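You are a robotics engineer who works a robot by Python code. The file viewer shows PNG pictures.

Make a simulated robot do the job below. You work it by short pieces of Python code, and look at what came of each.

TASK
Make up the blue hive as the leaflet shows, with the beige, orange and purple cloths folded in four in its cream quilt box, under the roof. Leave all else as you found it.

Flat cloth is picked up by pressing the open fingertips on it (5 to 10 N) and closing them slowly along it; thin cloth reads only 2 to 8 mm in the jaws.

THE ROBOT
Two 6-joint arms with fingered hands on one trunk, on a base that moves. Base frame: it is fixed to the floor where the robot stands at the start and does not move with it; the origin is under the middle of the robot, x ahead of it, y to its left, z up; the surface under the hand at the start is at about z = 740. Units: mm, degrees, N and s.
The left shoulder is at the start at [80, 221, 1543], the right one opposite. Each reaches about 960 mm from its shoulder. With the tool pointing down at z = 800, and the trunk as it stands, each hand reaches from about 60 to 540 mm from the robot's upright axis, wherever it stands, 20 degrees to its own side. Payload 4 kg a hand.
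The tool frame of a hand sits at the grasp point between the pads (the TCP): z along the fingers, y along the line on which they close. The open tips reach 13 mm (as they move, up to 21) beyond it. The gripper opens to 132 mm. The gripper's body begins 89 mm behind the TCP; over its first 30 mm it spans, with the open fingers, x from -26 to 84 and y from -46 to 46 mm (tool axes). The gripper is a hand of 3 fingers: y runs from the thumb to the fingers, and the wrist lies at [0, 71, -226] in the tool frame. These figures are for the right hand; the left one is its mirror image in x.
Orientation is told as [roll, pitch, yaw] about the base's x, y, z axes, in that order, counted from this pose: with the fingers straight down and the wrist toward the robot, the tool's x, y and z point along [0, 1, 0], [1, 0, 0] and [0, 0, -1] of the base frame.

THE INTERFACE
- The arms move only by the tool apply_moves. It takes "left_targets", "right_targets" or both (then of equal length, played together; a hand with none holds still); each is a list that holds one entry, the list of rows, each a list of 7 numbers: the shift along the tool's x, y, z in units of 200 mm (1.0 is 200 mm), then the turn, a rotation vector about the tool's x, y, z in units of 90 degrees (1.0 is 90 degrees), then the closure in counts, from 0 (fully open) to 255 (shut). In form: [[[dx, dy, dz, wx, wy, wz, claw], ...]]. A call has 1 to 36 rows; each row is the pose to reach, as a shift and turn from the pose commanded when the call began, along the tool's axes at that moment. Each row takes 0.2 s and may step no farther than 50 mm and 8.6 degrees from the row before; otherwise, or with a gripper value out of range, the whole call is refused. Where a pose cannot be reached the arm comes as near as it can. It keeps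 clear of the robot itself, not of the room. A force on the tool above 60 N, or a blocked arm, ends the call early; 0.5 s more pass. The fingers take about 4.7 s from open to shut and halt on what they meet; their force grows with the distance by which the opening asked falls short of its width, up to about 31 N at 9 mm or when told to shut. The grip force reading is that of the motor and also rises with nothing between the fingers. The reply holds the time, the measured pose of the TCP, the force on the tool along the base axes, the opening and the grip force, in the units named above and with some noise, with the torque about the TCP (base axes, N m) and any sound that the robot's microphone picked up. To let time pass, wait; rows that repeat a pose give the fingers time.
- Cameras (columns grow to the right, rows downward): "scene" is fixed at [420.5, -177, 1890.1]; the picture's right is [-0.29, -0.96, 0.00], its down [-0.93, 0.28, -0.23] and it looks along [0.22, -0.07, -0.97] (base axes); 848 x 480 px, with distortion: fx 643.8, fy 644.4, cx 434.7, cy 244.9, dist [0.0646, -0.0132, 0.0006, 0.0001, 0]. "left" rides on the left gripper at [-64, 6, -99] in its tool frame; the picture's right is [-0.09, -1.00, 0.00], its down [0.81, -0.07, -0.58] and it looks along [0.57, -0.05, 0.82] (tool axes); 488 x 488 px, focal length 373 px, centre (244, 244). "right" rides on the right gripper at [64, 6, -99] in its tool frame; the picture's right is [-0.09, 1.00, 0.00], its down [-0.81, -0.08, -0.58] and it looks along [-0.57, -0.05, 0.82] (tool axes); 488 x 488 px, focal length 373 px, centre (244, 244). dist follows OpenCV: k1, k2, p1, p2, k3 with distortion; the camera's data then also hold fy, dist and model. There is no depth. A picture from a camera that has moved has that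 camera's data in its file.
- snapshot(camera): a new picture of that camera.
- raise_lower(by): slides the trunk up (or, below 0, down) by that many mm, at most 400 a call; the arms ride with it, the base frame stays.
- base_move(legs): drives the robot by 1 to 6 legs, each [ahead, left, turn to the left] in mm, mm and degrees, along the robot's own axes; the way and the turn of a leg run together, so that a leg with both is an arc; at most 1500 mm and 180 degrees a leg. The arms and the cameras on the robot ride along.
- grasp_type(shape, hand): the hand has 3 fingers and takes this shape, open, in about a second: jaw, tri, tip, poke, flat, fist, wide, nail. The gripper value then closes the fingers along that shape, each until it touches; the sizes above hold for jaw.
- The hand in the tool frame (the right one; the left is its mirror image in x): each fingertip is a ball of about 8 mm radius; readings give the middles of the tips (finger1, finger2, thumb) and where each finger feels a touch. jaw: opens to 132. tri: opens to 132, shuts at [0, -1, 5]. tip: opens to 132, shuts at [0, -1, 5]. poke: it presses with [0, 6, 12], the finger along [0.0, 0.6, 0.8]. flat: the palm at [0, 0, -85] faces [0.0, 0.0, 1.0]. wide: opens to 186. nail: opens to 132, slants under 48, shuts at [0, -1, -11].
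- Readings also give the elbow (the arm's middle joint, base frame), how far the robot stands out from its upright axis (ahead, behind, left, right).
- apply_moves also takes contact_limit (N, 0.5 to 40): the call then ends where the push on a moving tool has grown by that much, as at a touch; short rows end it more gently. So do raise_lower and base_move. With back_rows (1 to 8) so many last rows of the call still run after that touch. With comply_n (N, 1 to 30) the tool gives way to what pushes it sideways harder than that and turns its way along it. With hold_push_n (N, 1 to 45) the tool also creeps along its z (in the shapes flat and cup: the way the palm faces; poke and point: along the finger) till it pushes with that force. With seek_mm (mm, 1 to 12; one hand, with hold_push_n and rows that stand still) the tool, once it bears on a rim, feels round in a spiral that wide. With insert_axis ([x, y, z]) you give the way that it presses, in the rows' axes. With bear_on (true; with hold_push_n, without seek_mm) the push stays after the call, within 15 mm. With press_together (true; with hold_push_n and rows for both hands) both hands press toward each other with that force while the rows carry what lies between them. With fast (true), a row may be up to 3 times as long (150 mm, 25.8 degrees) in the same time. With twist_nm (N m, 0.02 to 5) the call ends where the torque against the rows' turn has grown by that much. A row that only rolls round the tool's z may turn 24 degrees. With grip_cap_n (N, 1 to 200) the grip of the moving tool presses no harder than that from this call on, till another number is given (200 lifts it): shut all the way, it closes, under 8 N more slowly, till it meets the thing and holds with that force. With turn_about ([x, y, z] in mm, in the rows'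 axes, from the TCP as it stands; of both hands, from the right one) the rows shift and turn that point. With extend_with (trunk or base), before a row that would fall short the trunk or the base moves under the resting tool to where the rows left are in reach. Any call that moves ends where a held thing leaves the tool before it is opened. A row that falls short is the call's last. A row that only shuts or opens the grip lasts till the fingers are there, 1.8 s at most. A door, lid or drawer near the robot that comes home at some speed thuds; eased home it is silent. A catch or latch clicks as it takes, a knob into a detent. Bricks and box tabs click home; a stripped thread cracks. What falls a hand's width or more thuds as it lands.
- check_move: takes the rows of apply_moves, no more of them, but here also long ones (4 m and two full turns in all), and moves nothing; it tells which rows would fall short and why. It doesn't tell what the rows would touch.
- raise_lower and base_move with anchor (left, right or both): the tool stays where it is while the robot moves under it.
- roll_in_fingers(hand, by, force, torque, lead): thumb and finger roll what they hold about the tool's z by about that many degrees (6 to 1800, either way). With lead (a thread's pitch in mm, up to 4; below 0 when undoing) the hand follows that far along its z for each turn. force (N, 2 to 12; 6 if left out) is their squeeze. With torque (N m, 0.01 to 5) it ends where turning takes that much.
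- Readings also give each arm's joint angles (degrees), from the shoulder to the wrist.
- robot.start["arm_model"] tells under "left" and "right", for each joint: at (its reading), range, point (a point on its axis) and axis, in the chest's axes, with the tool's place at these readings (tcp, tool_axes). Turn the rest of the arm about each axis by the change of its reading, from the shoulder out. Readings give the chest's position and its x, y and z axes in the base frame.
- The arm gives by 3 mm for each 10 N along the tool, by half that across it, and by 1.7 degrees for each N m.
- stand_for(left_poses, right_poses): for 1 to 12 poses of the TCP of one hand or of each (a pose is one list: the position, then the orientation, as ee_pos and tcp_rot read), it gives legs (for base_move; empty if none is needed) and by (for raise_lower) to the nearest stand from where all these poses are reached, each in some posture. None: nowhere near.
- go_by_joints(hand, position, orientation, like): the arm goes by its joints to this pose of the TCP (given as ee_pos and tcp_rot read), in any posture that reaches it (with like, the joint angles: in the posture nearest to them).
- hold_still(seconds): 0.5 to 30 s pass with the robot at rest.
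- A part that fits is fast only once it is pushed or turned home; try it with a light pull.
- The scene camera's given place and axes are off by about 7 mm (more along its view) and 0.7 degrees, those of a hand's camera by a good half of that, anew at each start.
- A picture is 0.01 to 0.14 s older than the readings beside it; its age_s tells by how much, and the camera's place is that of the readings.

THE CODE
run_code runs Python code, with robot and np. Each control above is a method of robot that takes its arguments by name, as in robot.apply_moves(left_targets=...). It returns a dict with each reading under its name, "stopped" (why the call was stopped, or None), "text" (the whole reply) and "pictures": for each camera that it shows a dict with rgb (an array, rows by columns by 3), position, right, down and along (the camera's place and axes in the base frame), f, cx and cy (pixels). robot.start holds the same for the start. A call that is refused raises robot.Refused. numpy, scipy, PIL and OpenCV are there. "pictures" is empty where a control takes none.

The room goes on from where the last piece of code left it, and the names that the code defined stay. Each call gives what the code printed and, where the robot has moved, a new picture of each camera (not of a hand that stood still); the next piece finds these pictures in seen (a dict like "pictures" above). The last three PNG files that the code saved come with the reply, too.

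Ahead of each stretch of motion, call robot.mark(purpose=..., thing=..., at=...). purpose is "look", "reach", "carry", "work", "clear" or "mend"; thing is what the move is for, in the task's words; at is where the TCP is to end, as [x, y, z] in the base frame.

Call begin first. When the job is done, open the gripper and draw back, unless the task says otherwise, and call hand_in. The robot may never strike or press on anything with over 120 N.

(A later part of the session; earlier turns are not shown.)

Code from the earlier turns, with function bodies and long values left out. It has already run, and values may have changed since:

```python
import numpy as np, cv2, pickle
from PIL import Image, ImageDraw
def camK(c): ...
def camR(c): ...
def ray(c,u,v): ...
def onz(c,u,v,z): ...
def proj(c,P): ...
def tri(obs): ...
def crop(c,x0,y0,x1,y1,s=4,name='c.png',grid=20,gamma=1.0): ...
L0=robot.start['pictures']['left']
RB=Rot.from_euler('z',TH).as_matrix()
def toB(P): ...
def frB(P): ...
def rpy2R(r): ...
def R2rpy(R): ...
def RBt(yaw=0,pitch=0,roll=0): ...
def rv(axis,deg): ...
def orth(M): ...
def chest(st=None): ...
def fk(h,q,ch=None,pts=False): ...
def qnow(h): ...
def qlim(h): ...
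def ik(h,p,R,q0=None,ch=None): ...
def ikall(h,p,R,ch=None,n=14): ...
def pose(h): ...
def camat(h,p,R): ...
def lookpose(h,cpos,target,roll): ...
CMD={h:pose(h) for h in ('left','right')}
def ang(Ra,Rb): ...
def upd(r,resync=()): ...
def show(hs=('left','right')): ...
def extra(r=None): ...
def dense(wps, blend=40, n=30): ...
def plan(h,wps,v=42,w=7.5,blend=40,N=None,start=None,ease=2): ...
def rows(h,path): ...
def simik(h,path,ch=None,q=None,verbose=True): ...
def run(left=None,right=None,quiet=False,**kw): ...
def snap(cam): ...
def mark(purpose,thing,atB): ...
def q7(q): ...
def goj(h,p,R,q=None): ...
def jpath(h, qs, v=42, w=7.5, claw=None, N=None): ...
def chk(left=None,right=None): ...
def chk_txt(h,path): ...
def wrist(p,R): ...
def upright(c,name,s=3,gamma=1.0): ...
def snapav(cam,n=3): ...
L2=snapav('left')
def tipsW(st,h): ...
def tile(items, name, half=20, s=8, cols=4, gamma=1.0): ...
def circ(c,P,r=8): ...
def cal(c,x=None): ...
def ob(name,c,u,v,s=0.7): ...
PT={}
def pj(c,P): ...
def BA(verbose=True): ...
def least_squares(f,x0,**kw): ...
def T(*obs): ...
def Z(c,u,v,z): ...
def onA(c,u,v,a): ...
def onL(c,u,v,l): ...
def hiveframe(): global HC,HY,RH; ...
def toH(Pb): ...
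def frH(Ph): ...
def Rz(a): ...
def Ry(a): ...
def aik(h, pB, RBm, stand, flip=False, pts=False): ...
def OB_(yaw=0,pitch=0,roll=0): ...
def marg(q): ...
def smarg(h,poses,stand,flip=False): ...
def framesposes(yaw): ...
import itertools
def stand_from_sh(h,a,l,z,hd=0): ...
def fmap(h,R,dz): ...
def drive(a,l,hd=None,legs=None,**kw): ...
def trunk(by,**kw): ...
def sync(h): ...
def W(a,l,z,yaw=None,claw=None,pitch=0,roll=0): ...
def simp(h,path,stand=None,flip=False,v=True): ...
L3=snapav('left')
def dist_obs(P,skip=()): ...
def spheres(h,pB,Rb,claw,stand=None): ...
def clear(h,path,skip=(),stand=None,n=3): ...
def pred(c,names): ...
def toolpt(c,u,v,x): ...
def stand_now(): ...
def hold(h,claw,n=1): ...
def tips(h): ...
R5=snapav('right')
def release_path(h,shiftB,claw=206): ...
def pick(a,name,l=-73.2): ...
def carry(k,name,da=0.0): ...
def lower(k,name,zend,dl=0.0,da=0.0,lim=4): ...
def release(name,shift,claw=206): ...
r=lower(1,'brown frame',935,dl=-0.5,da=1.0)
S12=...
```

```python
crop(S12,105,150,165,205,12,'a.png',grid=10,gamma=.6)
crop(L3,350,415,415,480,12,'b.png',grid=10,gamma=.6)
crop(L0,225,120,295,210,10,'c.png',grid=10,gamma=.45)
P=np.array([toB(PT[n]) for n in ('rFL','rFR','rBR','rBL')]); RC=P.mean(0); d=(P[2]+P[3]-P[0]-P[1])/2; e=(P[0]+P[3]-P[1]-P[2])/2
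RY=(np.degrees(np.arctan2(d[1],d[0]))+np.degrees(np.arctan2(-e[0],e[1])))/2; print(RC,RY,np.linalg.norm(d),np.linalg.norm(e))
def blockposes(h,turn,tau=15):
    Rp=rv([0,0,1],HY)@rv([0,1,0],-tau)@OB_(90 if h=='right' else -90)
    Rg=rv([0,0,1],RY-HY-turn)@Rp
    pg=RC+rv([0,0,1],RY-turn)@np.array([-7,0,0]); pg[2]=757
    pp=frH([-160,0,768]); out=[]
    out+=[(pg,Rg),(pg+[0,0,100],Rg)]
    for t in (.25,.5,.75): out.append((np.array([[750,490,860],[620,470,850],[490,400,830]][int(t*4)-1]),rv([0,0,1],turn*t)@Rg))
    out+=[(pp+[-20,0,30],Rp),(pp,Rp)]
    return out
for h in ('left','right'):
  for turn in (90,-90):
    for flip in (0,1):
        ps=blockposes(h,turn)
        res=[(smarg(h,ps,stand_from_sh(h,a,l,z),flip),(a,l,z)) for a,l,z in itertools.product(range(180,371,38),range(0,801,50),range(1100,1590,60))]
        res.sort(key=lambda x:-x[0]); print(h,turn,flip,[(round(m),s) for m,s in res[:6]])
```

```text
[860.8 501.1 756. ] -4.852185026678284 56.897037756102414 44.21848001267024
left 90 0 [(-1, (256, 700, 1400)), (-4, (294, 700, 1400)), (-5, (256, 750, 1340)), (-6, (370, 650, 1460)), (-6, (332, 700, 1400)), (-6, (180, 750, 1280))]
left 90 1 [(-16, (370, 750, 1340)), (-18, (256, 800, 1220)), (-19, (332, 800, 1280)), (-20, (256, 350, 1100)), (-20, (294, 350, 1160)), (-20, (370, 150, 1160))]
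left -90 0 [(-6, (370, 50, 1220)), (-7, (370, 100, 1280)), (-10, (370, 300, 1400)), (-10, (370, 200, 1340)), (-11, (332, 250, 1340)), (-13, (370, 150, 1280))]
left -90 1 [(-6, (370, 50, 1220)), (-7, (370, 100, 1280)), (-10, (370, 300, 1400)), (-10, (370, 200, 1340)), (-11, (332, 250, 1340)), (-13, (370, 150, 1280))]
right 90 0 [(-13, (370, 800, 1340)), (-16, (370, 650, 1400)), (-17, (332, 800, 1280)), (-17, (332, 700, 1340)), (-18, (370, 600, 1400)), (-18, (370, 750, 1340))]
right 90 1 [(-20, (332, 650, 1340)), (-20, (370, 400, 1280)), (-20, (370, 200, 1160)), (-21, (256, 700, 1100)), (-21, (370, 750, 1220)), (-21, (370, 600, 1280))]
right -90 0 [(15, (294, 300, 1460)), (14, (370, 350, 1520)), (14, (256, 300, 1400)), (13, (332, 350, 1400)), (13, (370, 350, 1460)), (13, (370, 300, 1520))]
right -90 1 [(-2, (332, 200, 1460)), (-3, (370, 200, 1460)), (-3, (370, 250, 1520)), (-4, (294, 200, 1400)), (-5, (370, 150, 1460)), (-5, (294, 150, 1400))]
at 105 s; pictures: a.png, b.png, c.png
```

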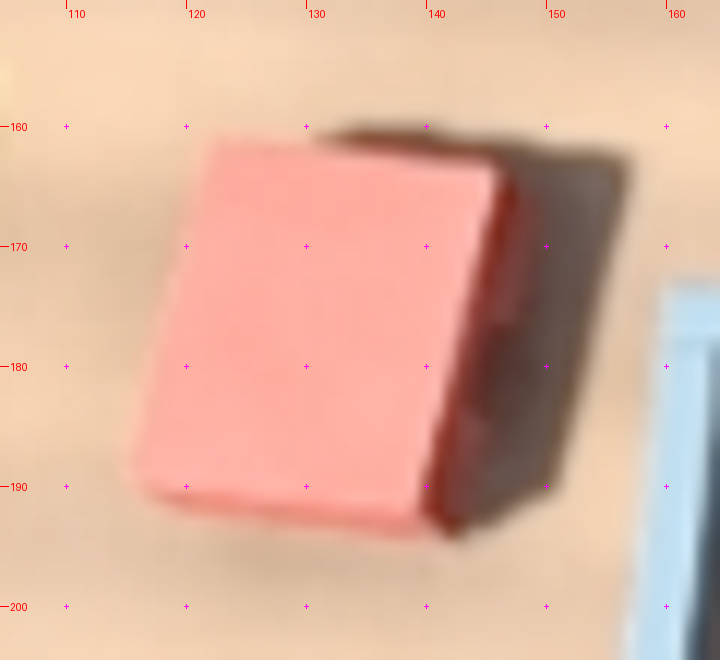

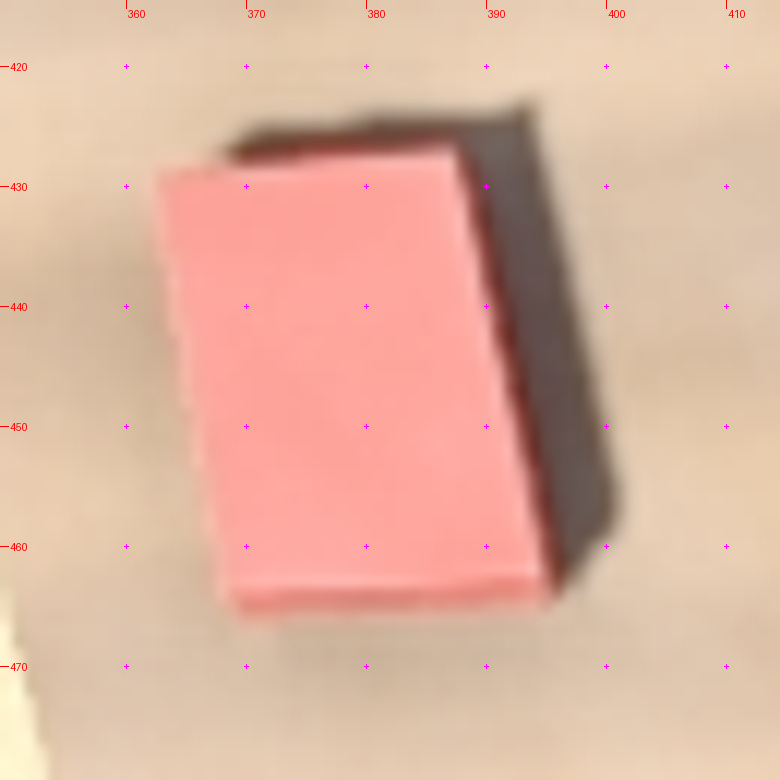

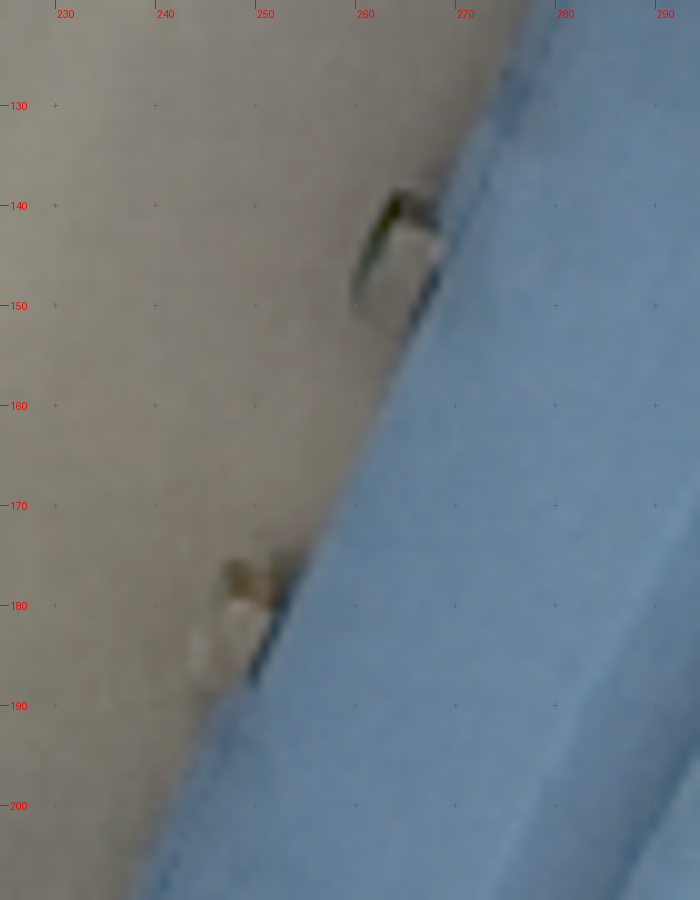

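```python
crop(R5,200,340,420,488,5,'a.png',gamma=.6)
crop(L0,120,370,420,488,5,'b.png',gamma=.6)
print('handle loop',T((L0,186,396),(R5,325,381)),T((L0,172,437),(R5,335,428)))
print('wheel hub floor',Z(L0,290,455,190),'wood',Z(L0,330,415,0),Z(L0,405,433,0),'pot',Z(L2,98,390,0),Z(L2,60,487,0))
print('stops',toH(Z(L0,264,139,762)),toH(Z(L0,260,150,762)),toH(Z(L0,247,176,762)),toH(Z(L0,244,188,762)))
```

```text
handle loop (array([ 347. , 1350.9,  389.7]), [13.8, 13.8]) (array([ 203.7, 2133. ,  143.6]), [15.4, 15.4])
wheel hub floor [-439.9 1951.8  190. ] wood [-642.9 1784.9    0. ] [-1182.5  1784.1     0. ] pot [1371.1 1849.5    0. ] [ 951.5 1940.2    0. ]
stops [-108.  -34.  762.] [-109.  -19.  762.] [-107.2   20.1  762. ] [-110.1   37.9  762. ]
at 105 s; pictures: a.png, b.png
```

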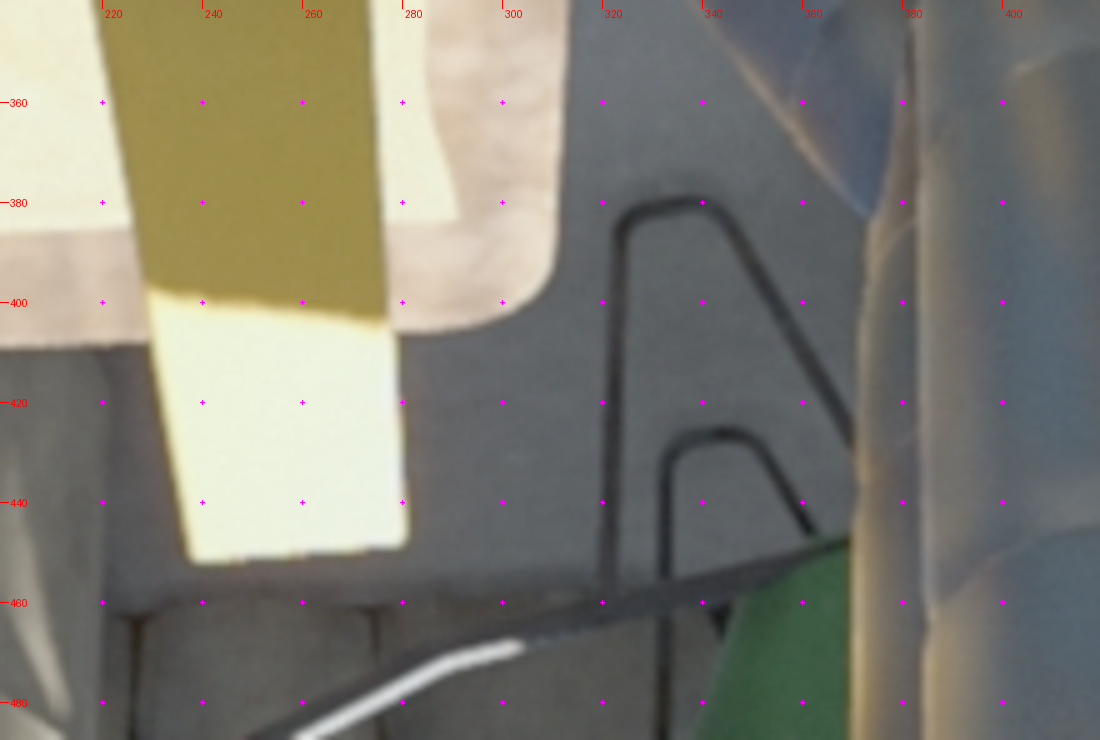

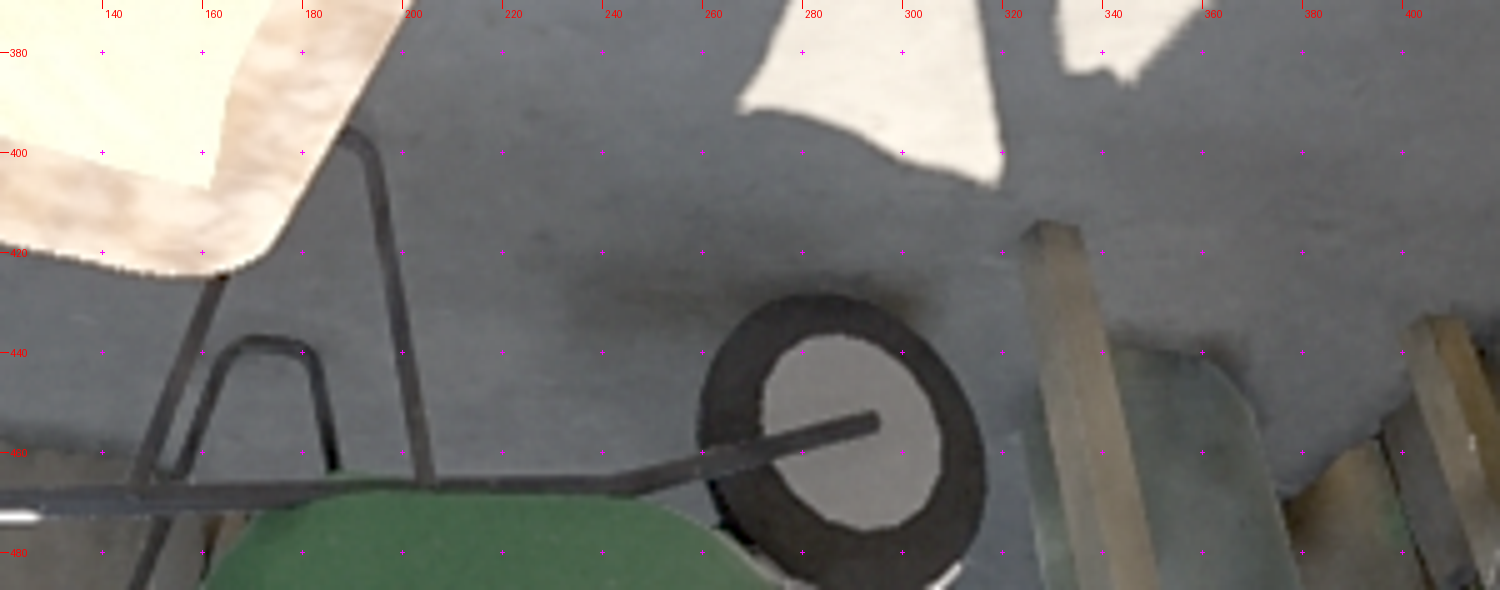

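```python
TAU=12
Rp=rv([0,0,1],HY)@rv([0,1,0],-TAU)@OB_(90)
Rg=rv([0,0,1],RY-HY+90)@Rp
pg=RC+rv([0,0,1],RY+90)@np.array([-6,0,0]); pg[2]=759
sync('right'); sync('left')
mark('reach','red entrance block',pg)
drive(146,480)
trunk(-90)
sync('right')
pre=pg+Rg@np.array([0,0,-70])
path=plan('right',[(frB(pre+[-40,30,50]),RB@Rg,120),(frB(pre),RB@Rg,112)],blend=50)
simp('right',path); clear('right',path); chk(right=path)
```

```text
left B [ 725.2  992.8 1425.1] rpyB [-78.5 -27.   86.4] F_B [0.2 3.3 2.8] T_B [-0.0, 0.44, -0.47] w 132.0 gf 0.0 q [  25.4   34.1  107.7   67.1 -104.3   35.8] err [0. 0. 0.] 0.0
right B [594.7 732.1 976.8] rpyB [   0.1    0.1 -178.3] F_B [ 0.2  0.2 -0.2] T_B [-0.02, 0.02, -0.01] w 25.4 gf 0.0 q [ -43.9   17.1   80.5  -35.1  -77.6 -118.1] err [0. 0. 0.] 0.0
t 109.4 stopped None base [291.8, 413.0, 0.3] chest z 1542.9
stand [ 140.2  479.1   18.  1542.9]
left B [ 724.6  993.  1335.8] rpyB [-78.6 -27.   86.4] F_B [0.3 3.4 3. ] T_B [-0.0, 0.46, -0.47] w 132.0 gf 0.1 q [  25.4   34.1  107.8   67.2 -104.3   35.9] err [0. 0. 0.] 0.0
right B [594.6 732.3 887.3] rpyB [   0.1    0.1 -178.3] F_B [ 0.3 -0.   0.5] T_B [0.02, 0.05, 0.0] w 25.4 gf 0.0 q [ -43.9   17.1   80.6  -35.1  -77.6 -118.2] err [0. 0. 0.] 0.0
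t 111.3 stopped None base [291.8, 413.0, 0.3] chest z 1452.8
right n 12 margin 20.8 jump 7.0 min [ -42.5   12.3   61.2  -34.5  -76.6 -151.2] max [   1.8   22.8   86.1   -6.9  -43.  -119. ]
right clear [(('hive', 'cam'), 16, 10), (('hive', 'palm'), 43, 11), (('hive', 'wrist'), 63, 11)]
every row is in reach
at 111 s; pictures: scene, right, left
```

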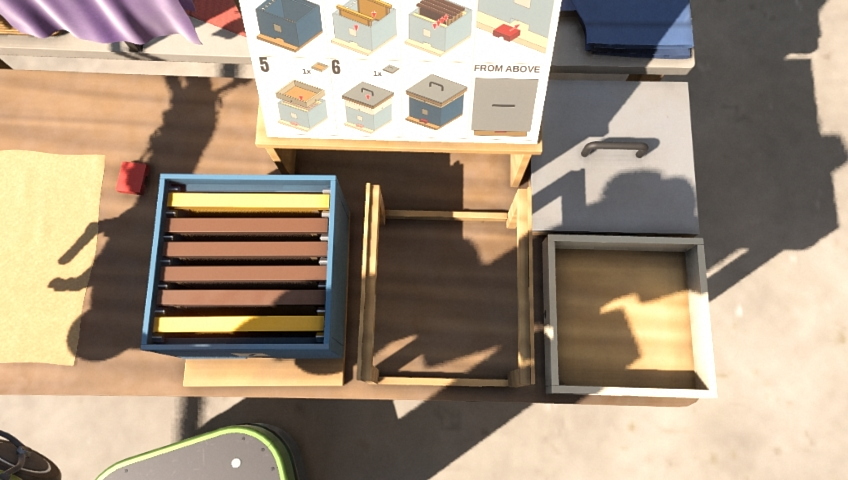

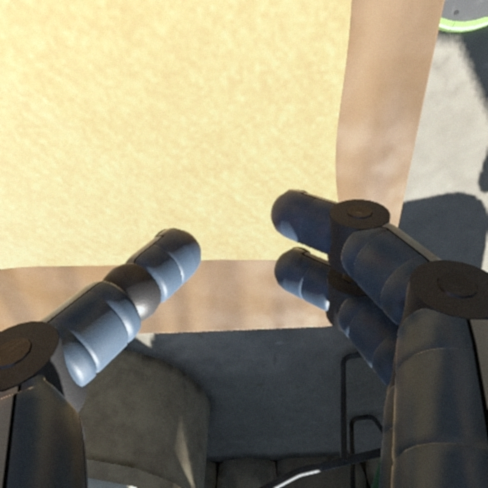

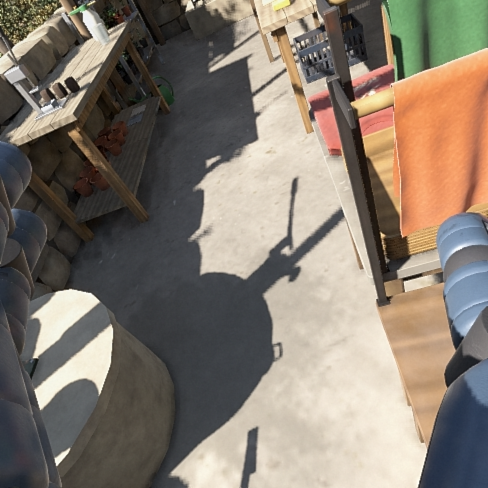

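```python
L4=snapav('left'); R13=snapav('right'); S13=snapav('scene')
pre=pg+[0,4,55]
path=plan('right',[(frB(pre+[-30,40,45]),RB@Rg,115),(frB(pre),RB@Rg,112)],blend=50)
simp('right',path); clear('right',path)
mark('reach','red entrance block',pg)
run(right=path); tips('right')
R14=snapav('right'); S14=snapav('scene')
crop(R14,120,40,400,320,5,'a.png',gamma=.7)
```

```text
right n 11 margin 24.3 jump 7.0 min [ -42.4   14.3   55.7  -34.5  -76.4 -147.7] max [  -0.1   24.8   82.3   -9.4  -39.8 -119. ]
right clear [(('hive', 'cam'), 30, 10), (('bench', 'tip'), 56, 10), (('hive', 'palm'), 56, 10)]
  >> right joints allow a turn about the tool's z of: [70.0, -10.0]
right B [860.5 498.4 813.2] rpyB [-12.1   0.1 175.2] F_B [0.5 1.1 0.7] T_B [-0.19, 0.13, 0.01] w 73.0 gf 0.1 q [   0.    23.6   57.7   -9.1  -40.3 -147.9] err [ 0.2 -0.7 -0.8] 0.2
t 114.1 stopped None base [291.8, 413.0, 0.3] chest z 1452.8
right tips [[11.2, 44.8, 4.1], [-11.9, 45.1, 4.6], [-0.4, -46.2, 3.8]] [[815.0, 492.1, 806.8], [816.6, 514.7, 811.1], [906.6, 495.7, 809.6]]
at 114 s; pictures: scene, right, a.png
```

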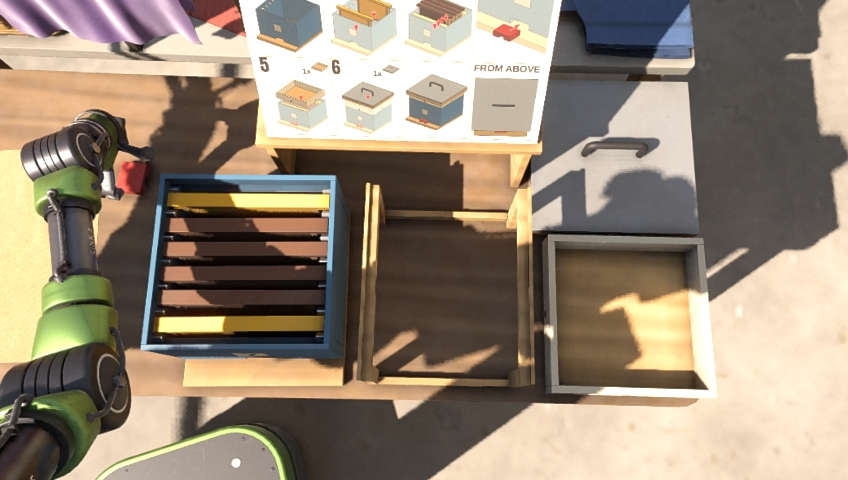

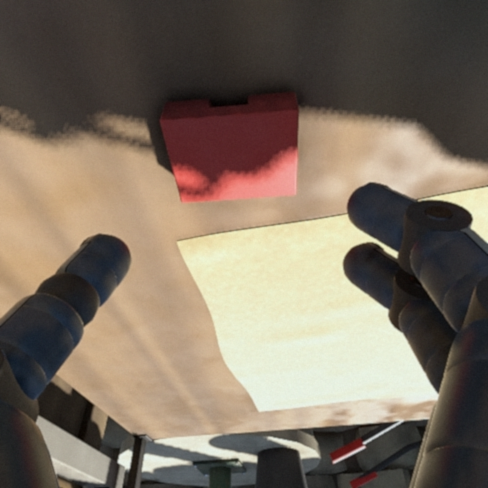

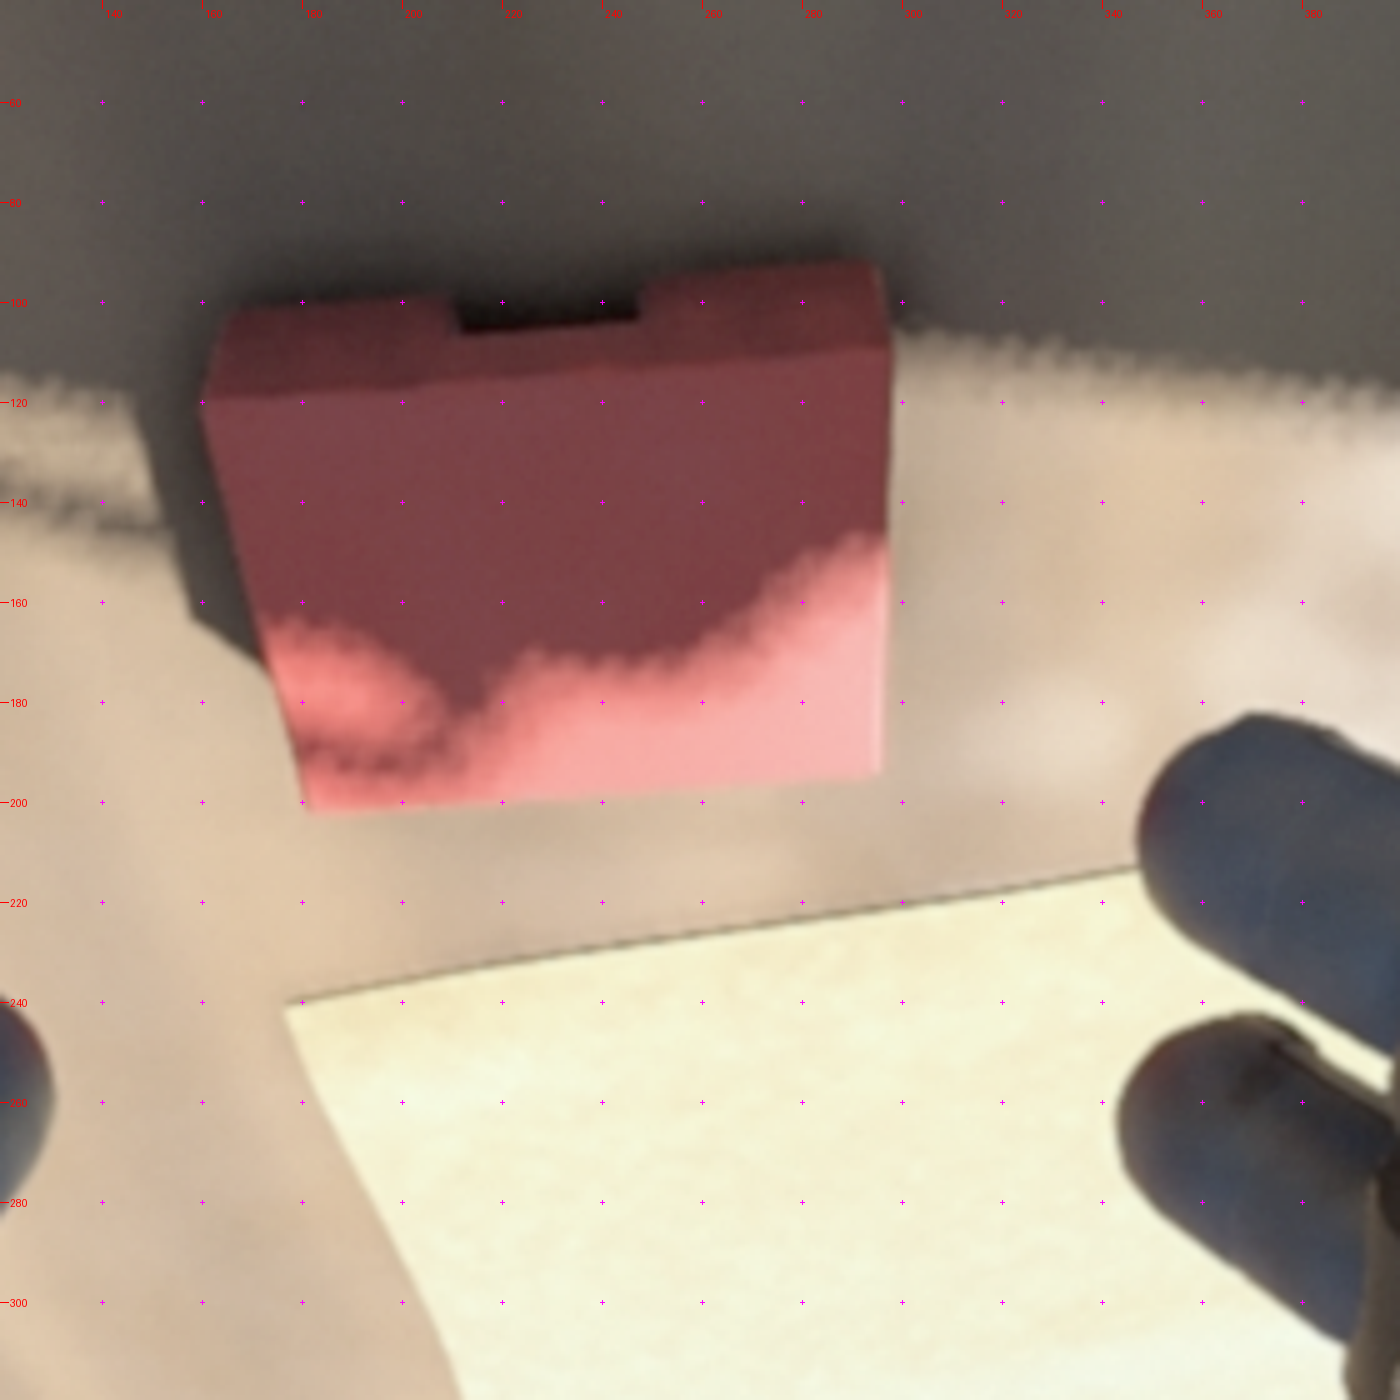

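```python
for n,u,v in [('rBR',159.7,119.5),('rFR',298.3,109),('rFL',295.7,194.6),('rBL',180.8,202.6),('beigeBR',176,241)]: ob(n,R14,u,v)
for n,u,v in [('rBL',362.3,428.7),('rBR',387.5,426.5),('rFR',395,462.3),('rFL',368,463.5)]: ob(n,L3,u,v)
BA(False); hiveframe()
P=np.array([toB(PT[n]) for n in ('rFL','rFR','rBR','rBL')]); RC=P.mean(0); d=(P[2]+P[3]-P[0]-P[1])/2; e=(P[0]+P[3]-P[1]-P[2])/2
RY=(np.degrees(np.arctan2(d[1],d[0]))+np.degrees(np.arctan2(-e[0],e[1])))/2; print(RC,RY,np.linalg.norm(d),np.linalg.norm(e),toB(PT['beigeBR']),toB(PT['bFL']))
print([Z(R14,u,v,RC[2]) for u,v in [(159.7,119.5),(298.3,109),(295.7,194.6),(180.8,202.6)]])
print('bottom',onL(R14,166,101,P[2,1]),onL(R14,295,91,P[1,1]))
```

```text
tip left left 0 [ 0.3 -1.5]
  tip left left 1 [-0.8  1.4]
  tip left left 2 [1.2 0.9]
  tip right right 0 [ 2.1 -1.5]
  tip right right 1 [1.5 0.9]
  tip right right 2 [-0.9  1.7]
  tip scene left 2 [-1.8 -0. ]
  tip scene left 0 [0.7 0.4]
  tip scene left 2 [ 1.3 -2.5]
  tip scene right 0 [-0.   0.8]
  tip right right 2 [0.9 1.7]
  tip right right 0 [-1.8 -4.3]
  tip right right 1 [-2.2 -2.7]
cost 36.30126414268616 {'scene': [5.61, -6.14, 7.52, 0.68, 0.62, -0.29], 'left': [-0.38, 0.28, 0.6, 0.08, 0.33, 0.33], 'right': [0.75, -9.78, -4.37, -0.08, 0.37, -0.1]}
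hive [673.3 235.1 936. ] 1.08 267.1391106850149 268.2167580552772
[862.7 502.6 752.6] -5.4550721908206725 56.4351686551218 44.44529495196592 [909.3 562.2 739. ] [491.3 367.3 754.7]
[array([888.5, 477.6, 752.6]), array([832.6, 483.1, 752.6]), array([836.6, 527.3, 752.6]), array([892.9, 521.9, 752.6])]
bottom [887.8 477.7 736.8] [832.1 483.2 736.7]
at 114 s; pictures: none, as the robot has not moved
```

```python
Rp=rv([0,0,1],HY)@rv([0,1,0],-TAU)@OB_(90)
Rg=rv([0,0,1],RY-HY+90)@Rp
pg=RC+rv([0,0,1],RY+90)@np.array([-6,0,0])+[-0.5,0,0]; pg[2]=752
sync('right'); mark('reach','red entrance block',pg)
run(right=plan('right',[(frB(pg+[0,0,25]),RB@Rg,120),(frB(pg+[0,0,12]),RB@Rg,124)],v=20,ease=1.5),quiet=True)
r=run(right=plan('right',[(frB(pg+[0,0,-1]),RB@Rg,124)],v=2.5,ease=0),contact_limit=3); tips('right')
```

```text
resync right
  >> right_touch: [[15.8, 42.8, 13.8], -, -]
  >> right joints allow a turn about the tool's z of: [30.0, -10.0]
  >> stopped in row 6 (right hand): the force on the tool changed by as much as was asked; the commanded pose now lies on the row's line, as far along as the tool got
right B [862.5 497.3 756.5] rpyB [-11.9  -0.2 174.7] F_B [0.4 1.2 2.3] T_B [-0.15, 0.18, -0.01] w 67.7 gf 0.1 q [   0.1   29.8   37.6  -13.7  -27.  -142.3] err [0. 0. 0.] 0.0
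t 117.0 stopped stopped in row 6 (right hand): the force on the tool changed by as much as was asked; the commanded pose now lies on the row's line, as far along as the tool got base [291.8, 413.0, 0.3] chest z 1452.7
right tips [[12.9, 42.0, 3.9], [-11.9, 42.1, 5.4], [-0.5, -42.8, 4.1]] [[819.6, 489.4, 750.2], [821.8, 513.9, 753.8], [905.3, 494.7, 752.4]]
at 117 s; pictures: scene, right
```

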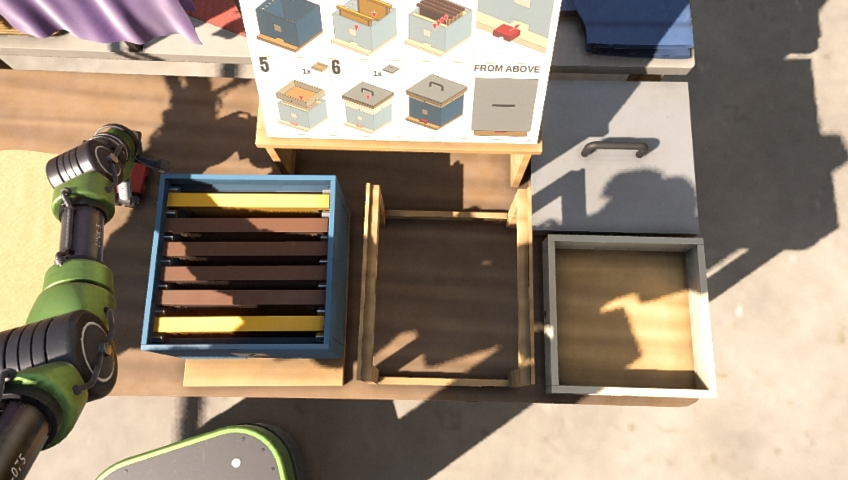

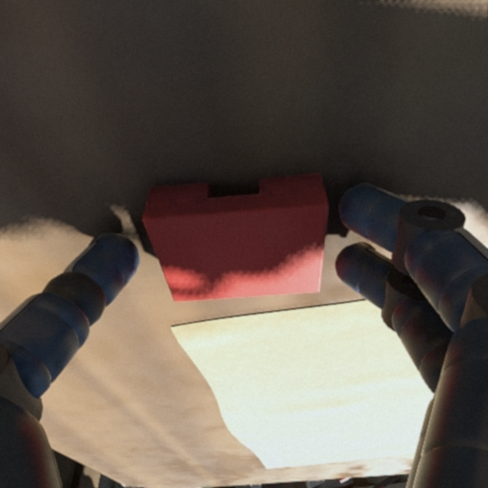

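```python
p,R=CMD['right']
run(right=[(p+[0,0,0.3],R,255)]*2,grip_cap_n=16); tips('right')
R15=snapav('right')
crop(R15,80,140,420,340,4,'a.png',gamma=.6)
```

```text
>> right_touch: [[12.7, 29.3, 5.7], [-11.4, 29.0, 4.9], [0.3, -26.9, 3.9]]
  >> right joints allow a turn about the tool's z of: [30.0, -10.0]
right B [861.9 497.  756.8] rpyB [-12.   -0.2 174.6] F_B [-0.4  0.9  1.8] T_B [-0.14, 0.12, -0.01] w 51.1 gf 16.0 q [   0.1   29.6   37.9  -13.7  -27.1 -142.3] err [-0.6 -0.3  0. ] 0.1
t 118.7 stopped None base [291.8, 413.0, 0.3] chest z 1452.8
right tips [[12.6, 35.2, 5.0], [-12.3, 33.7, 5.2], [0.4, -32.9, 4.0]] [[825.8, 489.1, 749.4], [829.6, 513.2, 754.4], [894.7, 494.3, 752.7]]
at 119 s; pictures: scene, right, a.png
```

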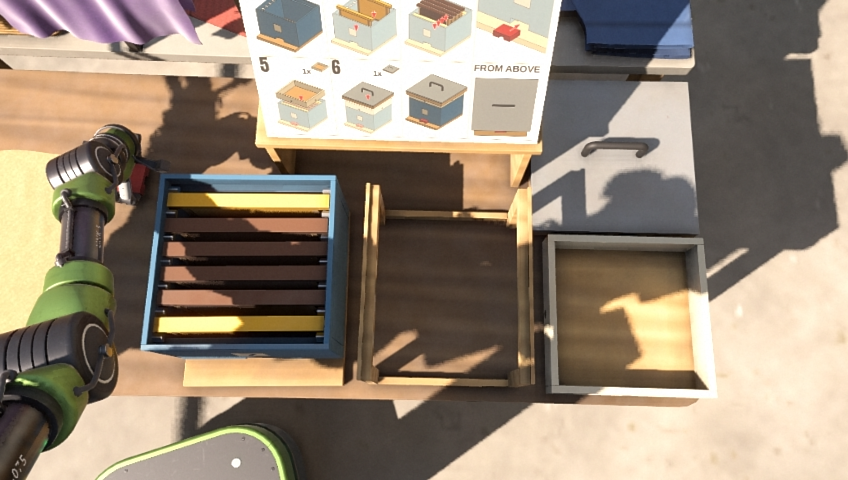

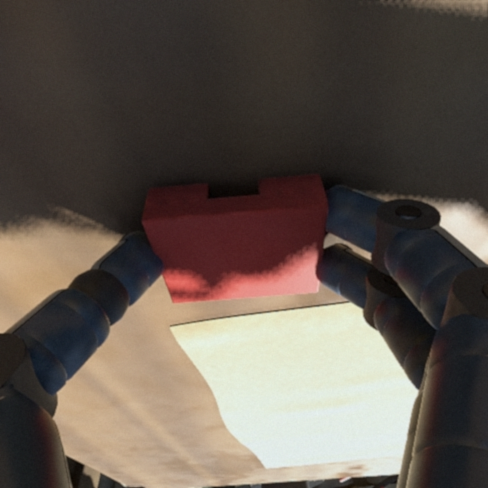

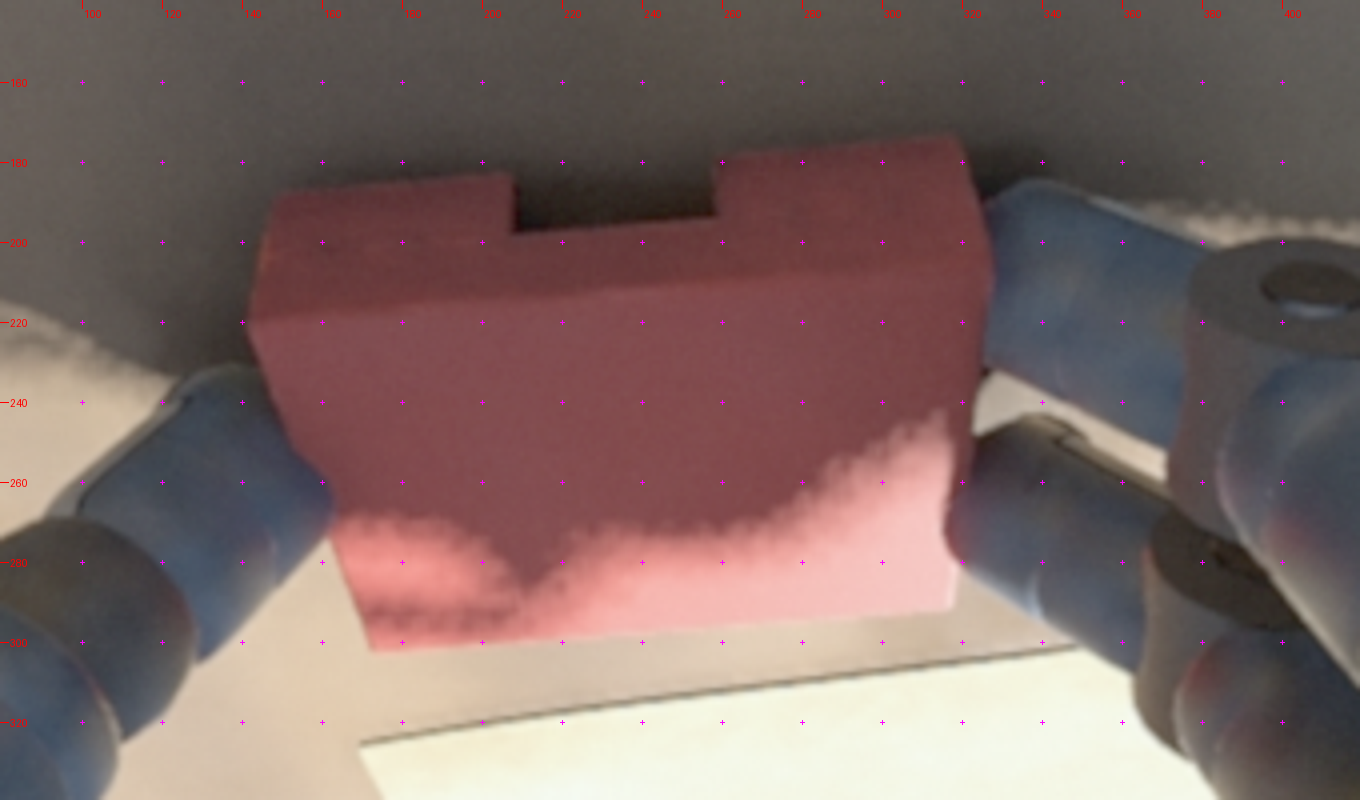

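```python
sync('right'); g0=toB(CMD['right'][0]); Rg0=RB.T@CMD['right'][1]
Pb=np.array([Z(R15,u,v,754.5) for u,v in [(141.7,220.3),(328,205.5),(318,291.5),(172,302.5)]]); print(Pb, Pb.mean(0))
by=np.degrees(np.arctan2(*((Pb[0]+Pb[3]-Pb[1]-Pb[2])[[1,0]]))); print('block yaw',by)
BT=Rg0.T@(Pb.mean(0)-g0); print('block top centre in tool',BT)
turn=HY-90-by
Rp=rv([0,0,1],turn)@Rg0
def tcp_for_block(aH,lH,ztop): return frH([aH,lH,ztop])-Rp@BT
pp=tcp_for_block(-133.5-22-22,0,785); print(pp)
Rm=lambda t: RB@rv([0,0,1],turn*t)@Rg0
path=plan('right',[(frB(g0+[0,10,60]),Rm(0),255),(frB([680,520,840]),Rm(.25),255),(frB([480,470,830]),Rm(.75),255),(frB([465,300,810]),Rm(1),255),(frB(pp),Rm(1),255)],blend=[30,90,90,50],v=42)
simp('right',path); clear('right',path,n=6); chk(right=path)
```

```text
[[887.8 476.9 754.5]
 [832.1 482.2 754.5]
 [836.5 525.5 754.5]
 [892.7 520.8 754.5]] [862.3 501.3 754.5]
block yaw -5.084848424431724
block top centre in tool [-3.8  0.   3.2]
[491.4 231.6 787.3]
right n 19 margin 10.8 jump 15.0 min [ -37.7  -34.7   39.4  -42.4 -104.2 -144.6] max [ 15.8  29.6 115.2 -11.5 -28.8 -49.3]
right clear [(('bench', 'tip'), 8, 0), (('hive', 'tip'), 24, 18), (('hive', 'palm'), 25, 18), (('hive', 'cam'), 26, 2), (('hive', 'fing'), 27, 18), (('bench', 'fing'), 31, 0)]
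right hand would fall short: row 19 (row 19: the arm would meet the robot's body; short by 12.0 mm and 0.0 degrees; the last pose is in reach with the trunk moved by 100.0 mm; with extend_with the robot looks for a place from which the rows are in reach)
at 119 s; pictures: scene
```

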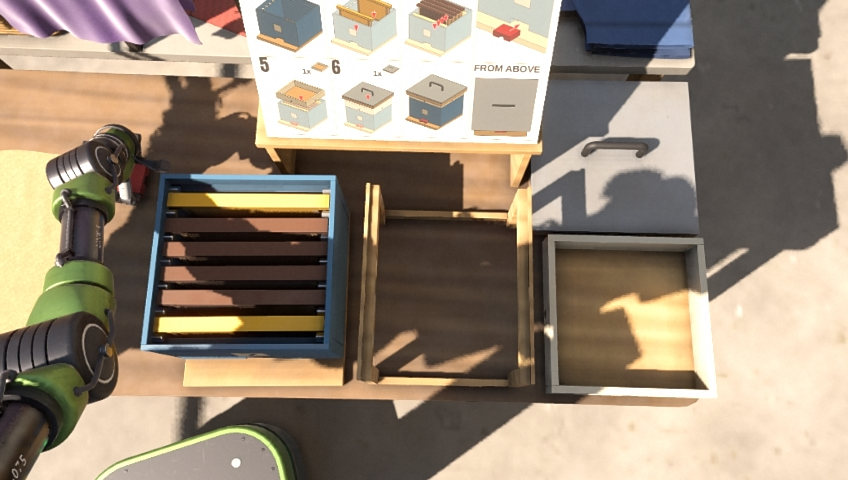

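```python
st=stand_now(); st2=(st[0],st[1],st[2],st[3]+100)
start=(frB(g0+[0,0,100]),Rm(0),255)
path=plan('right',[(frB([700,520,850]),Rm(.2),255),(frB([480,470,830]),Rm(.75),255),(frB([468,300,810]),Rm(1),255),(frB(pp),Rm(1),255)],blend=[90,90,50],v=42,start=start)
m=simp('right',path,stand=st2)
if m>3:
    mark('carry','red entrance block',pp)
    trunk(100); sync('right')
    path=plan('right',[(frB([700,520,850]),Rm(.2),255),(frB([480,470,830]),Rm(.75),255),(frB([468,300,810]),Rm(1),255),(frB(pp),Rm(1),255)],blend=[90,90,50],v=42)
    simp('right',path); clear('right',path,n=4); chk(right=path)
    chk(right=path+[(frB(tcp_for_block(a_,0,771)),Rm(1),255) for a_ in (-175,-150,-135,-175)])
```

```text
right n 18 margin 17.6 jump 14.0 min [ -37.6  -28.1   39.6  -47.   -91.4 -139.3] max [ 15.8  28.4  94.3 -15.7 -28.1 -40.1]
  >> right_touch: [[11.5, 28.7, 4.5], [-11.0, 29.0, 5.1], [0.0, -26.6, 4.5]]
left B [ 725.7  993.2 1434.6] rpyB [-78.5 -27.   86.4] F_B [0.3 3.7 2.6] T_B [-0.02, 0.4, -0.53] w 132.0 gf 0.2 q [  25.5   34.1  107.8   67.3 -104.4   35.8] err [ 0.4 -0.2 -0.6] 0.1
right B [862.6 496.8 856. ] rpyB [-12.   -0.1 174.7] F_B [0.5 0.9 0. ] T_B [-0.13, 0.09, 0.02] w 51.1 gf 16.2 q [   0.2   29.5   38.   -13.7  -26.9 -142.3] err [0. 0. 0.] 0.0
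t 120.6 stopped None base [291.8, 413.0, 0.3] chest z 1552.6
right n 18 margin 17.6 jump 14.0 min [ -37.7  -28.3   39.6  -47.   -91.5 -139.5] max [ 15.9  28.3  94.4 -15.6 -27.9 -39.9]
right clear [(('hive', 'cam'), 21, 1), (('hive', 'tip'), 24, 17), (('hive', 'palm'), 25, 17), (('hive', 'fing'), 27, 17)]
every row is in reach
every row is in reach
at 121 s; pictures: scene, right, left
```

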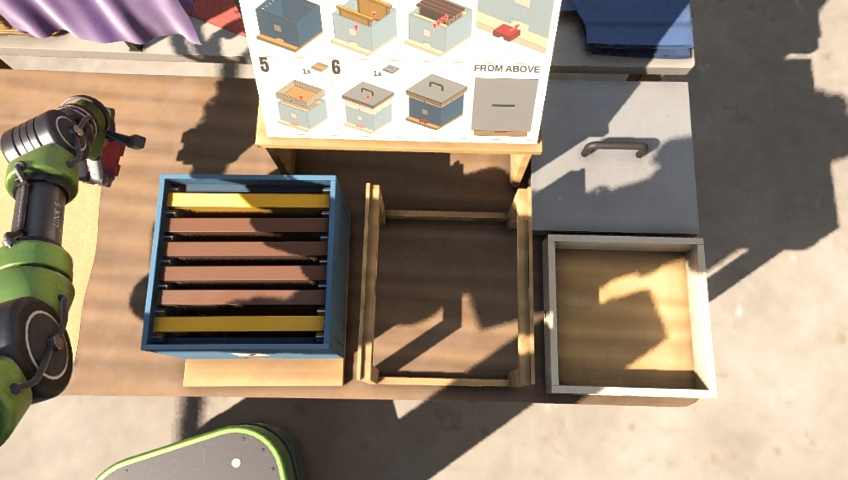

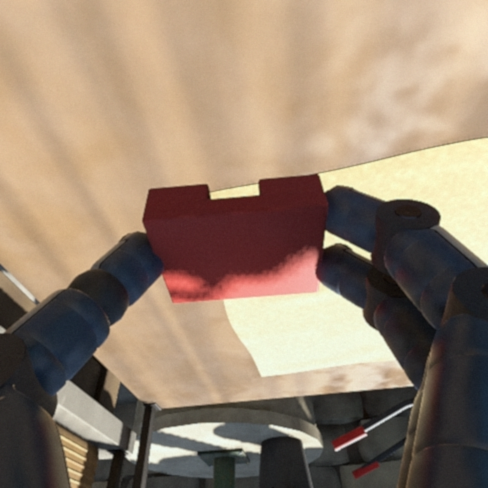

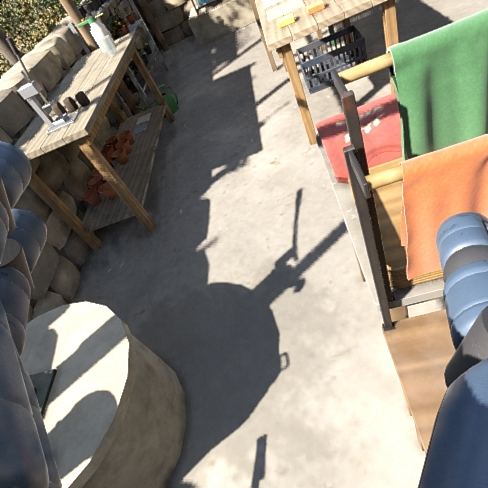

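```python
L5=snapav('left')
pp=tcp_for_block(-133.5-22-20,0.5,775); print(pp)
path=plan('right',[(frB([720,535,855]),Rm(.2),255),(frB([480,480,835]),Rm(.75),255),(frB([465,300,810]),Rm(1),255),(frB(pp+[-8,0,10]),Rm(1),255),(frB(pp),Rm(1),255)],blend=[90,90,50,10],v=40,ease=3)
simp('right',path); clear('right',path,n=3)
run(right=path)
R16=snapav('right'); S16=snapav('scene')
crop(R16,80,140,420,440,4,'a.png',gamma=.7)
```

```text
[493.4 232.2 777.3]
right n 19 margin 16.0 jump 14.0 min [ -38.9  -29.    38.   -47.6  -92.9 -139.9] max [ 15.7  29.2  94.6 -15.4 -27.2 -39.3]
right clear [(('bench', 'tip'), 19, 18), (('hive', 'tip'), 22, 18), (('hive', 'cam'), 23, 1)]
  >> right_touch: [[12.2, 28.8, 5.0], [-11.5, 29.6, 4.4], [-0.4, -27.4, 3.9]]
  >> right joints allow a turn about the tool's z of: [260.0, -10.0]
right B [490.9 233.3 779.2] rpyB [-12.1  -0.1  90.7] F_B [-0.5  0.6  1. ] T_B [-0.04, -0.02, 0.02] w 51.1 gf 16.0 q [ 15.3 -26.   87.  -47.6 -61.1 -59.3] err [-2.5  1.1  1.9] 0.2
t 125.0 stopped None base [291.8, 413.0, 0.3] chest z 1552.6
at 125 s; pictures: scene, right, a.png
```

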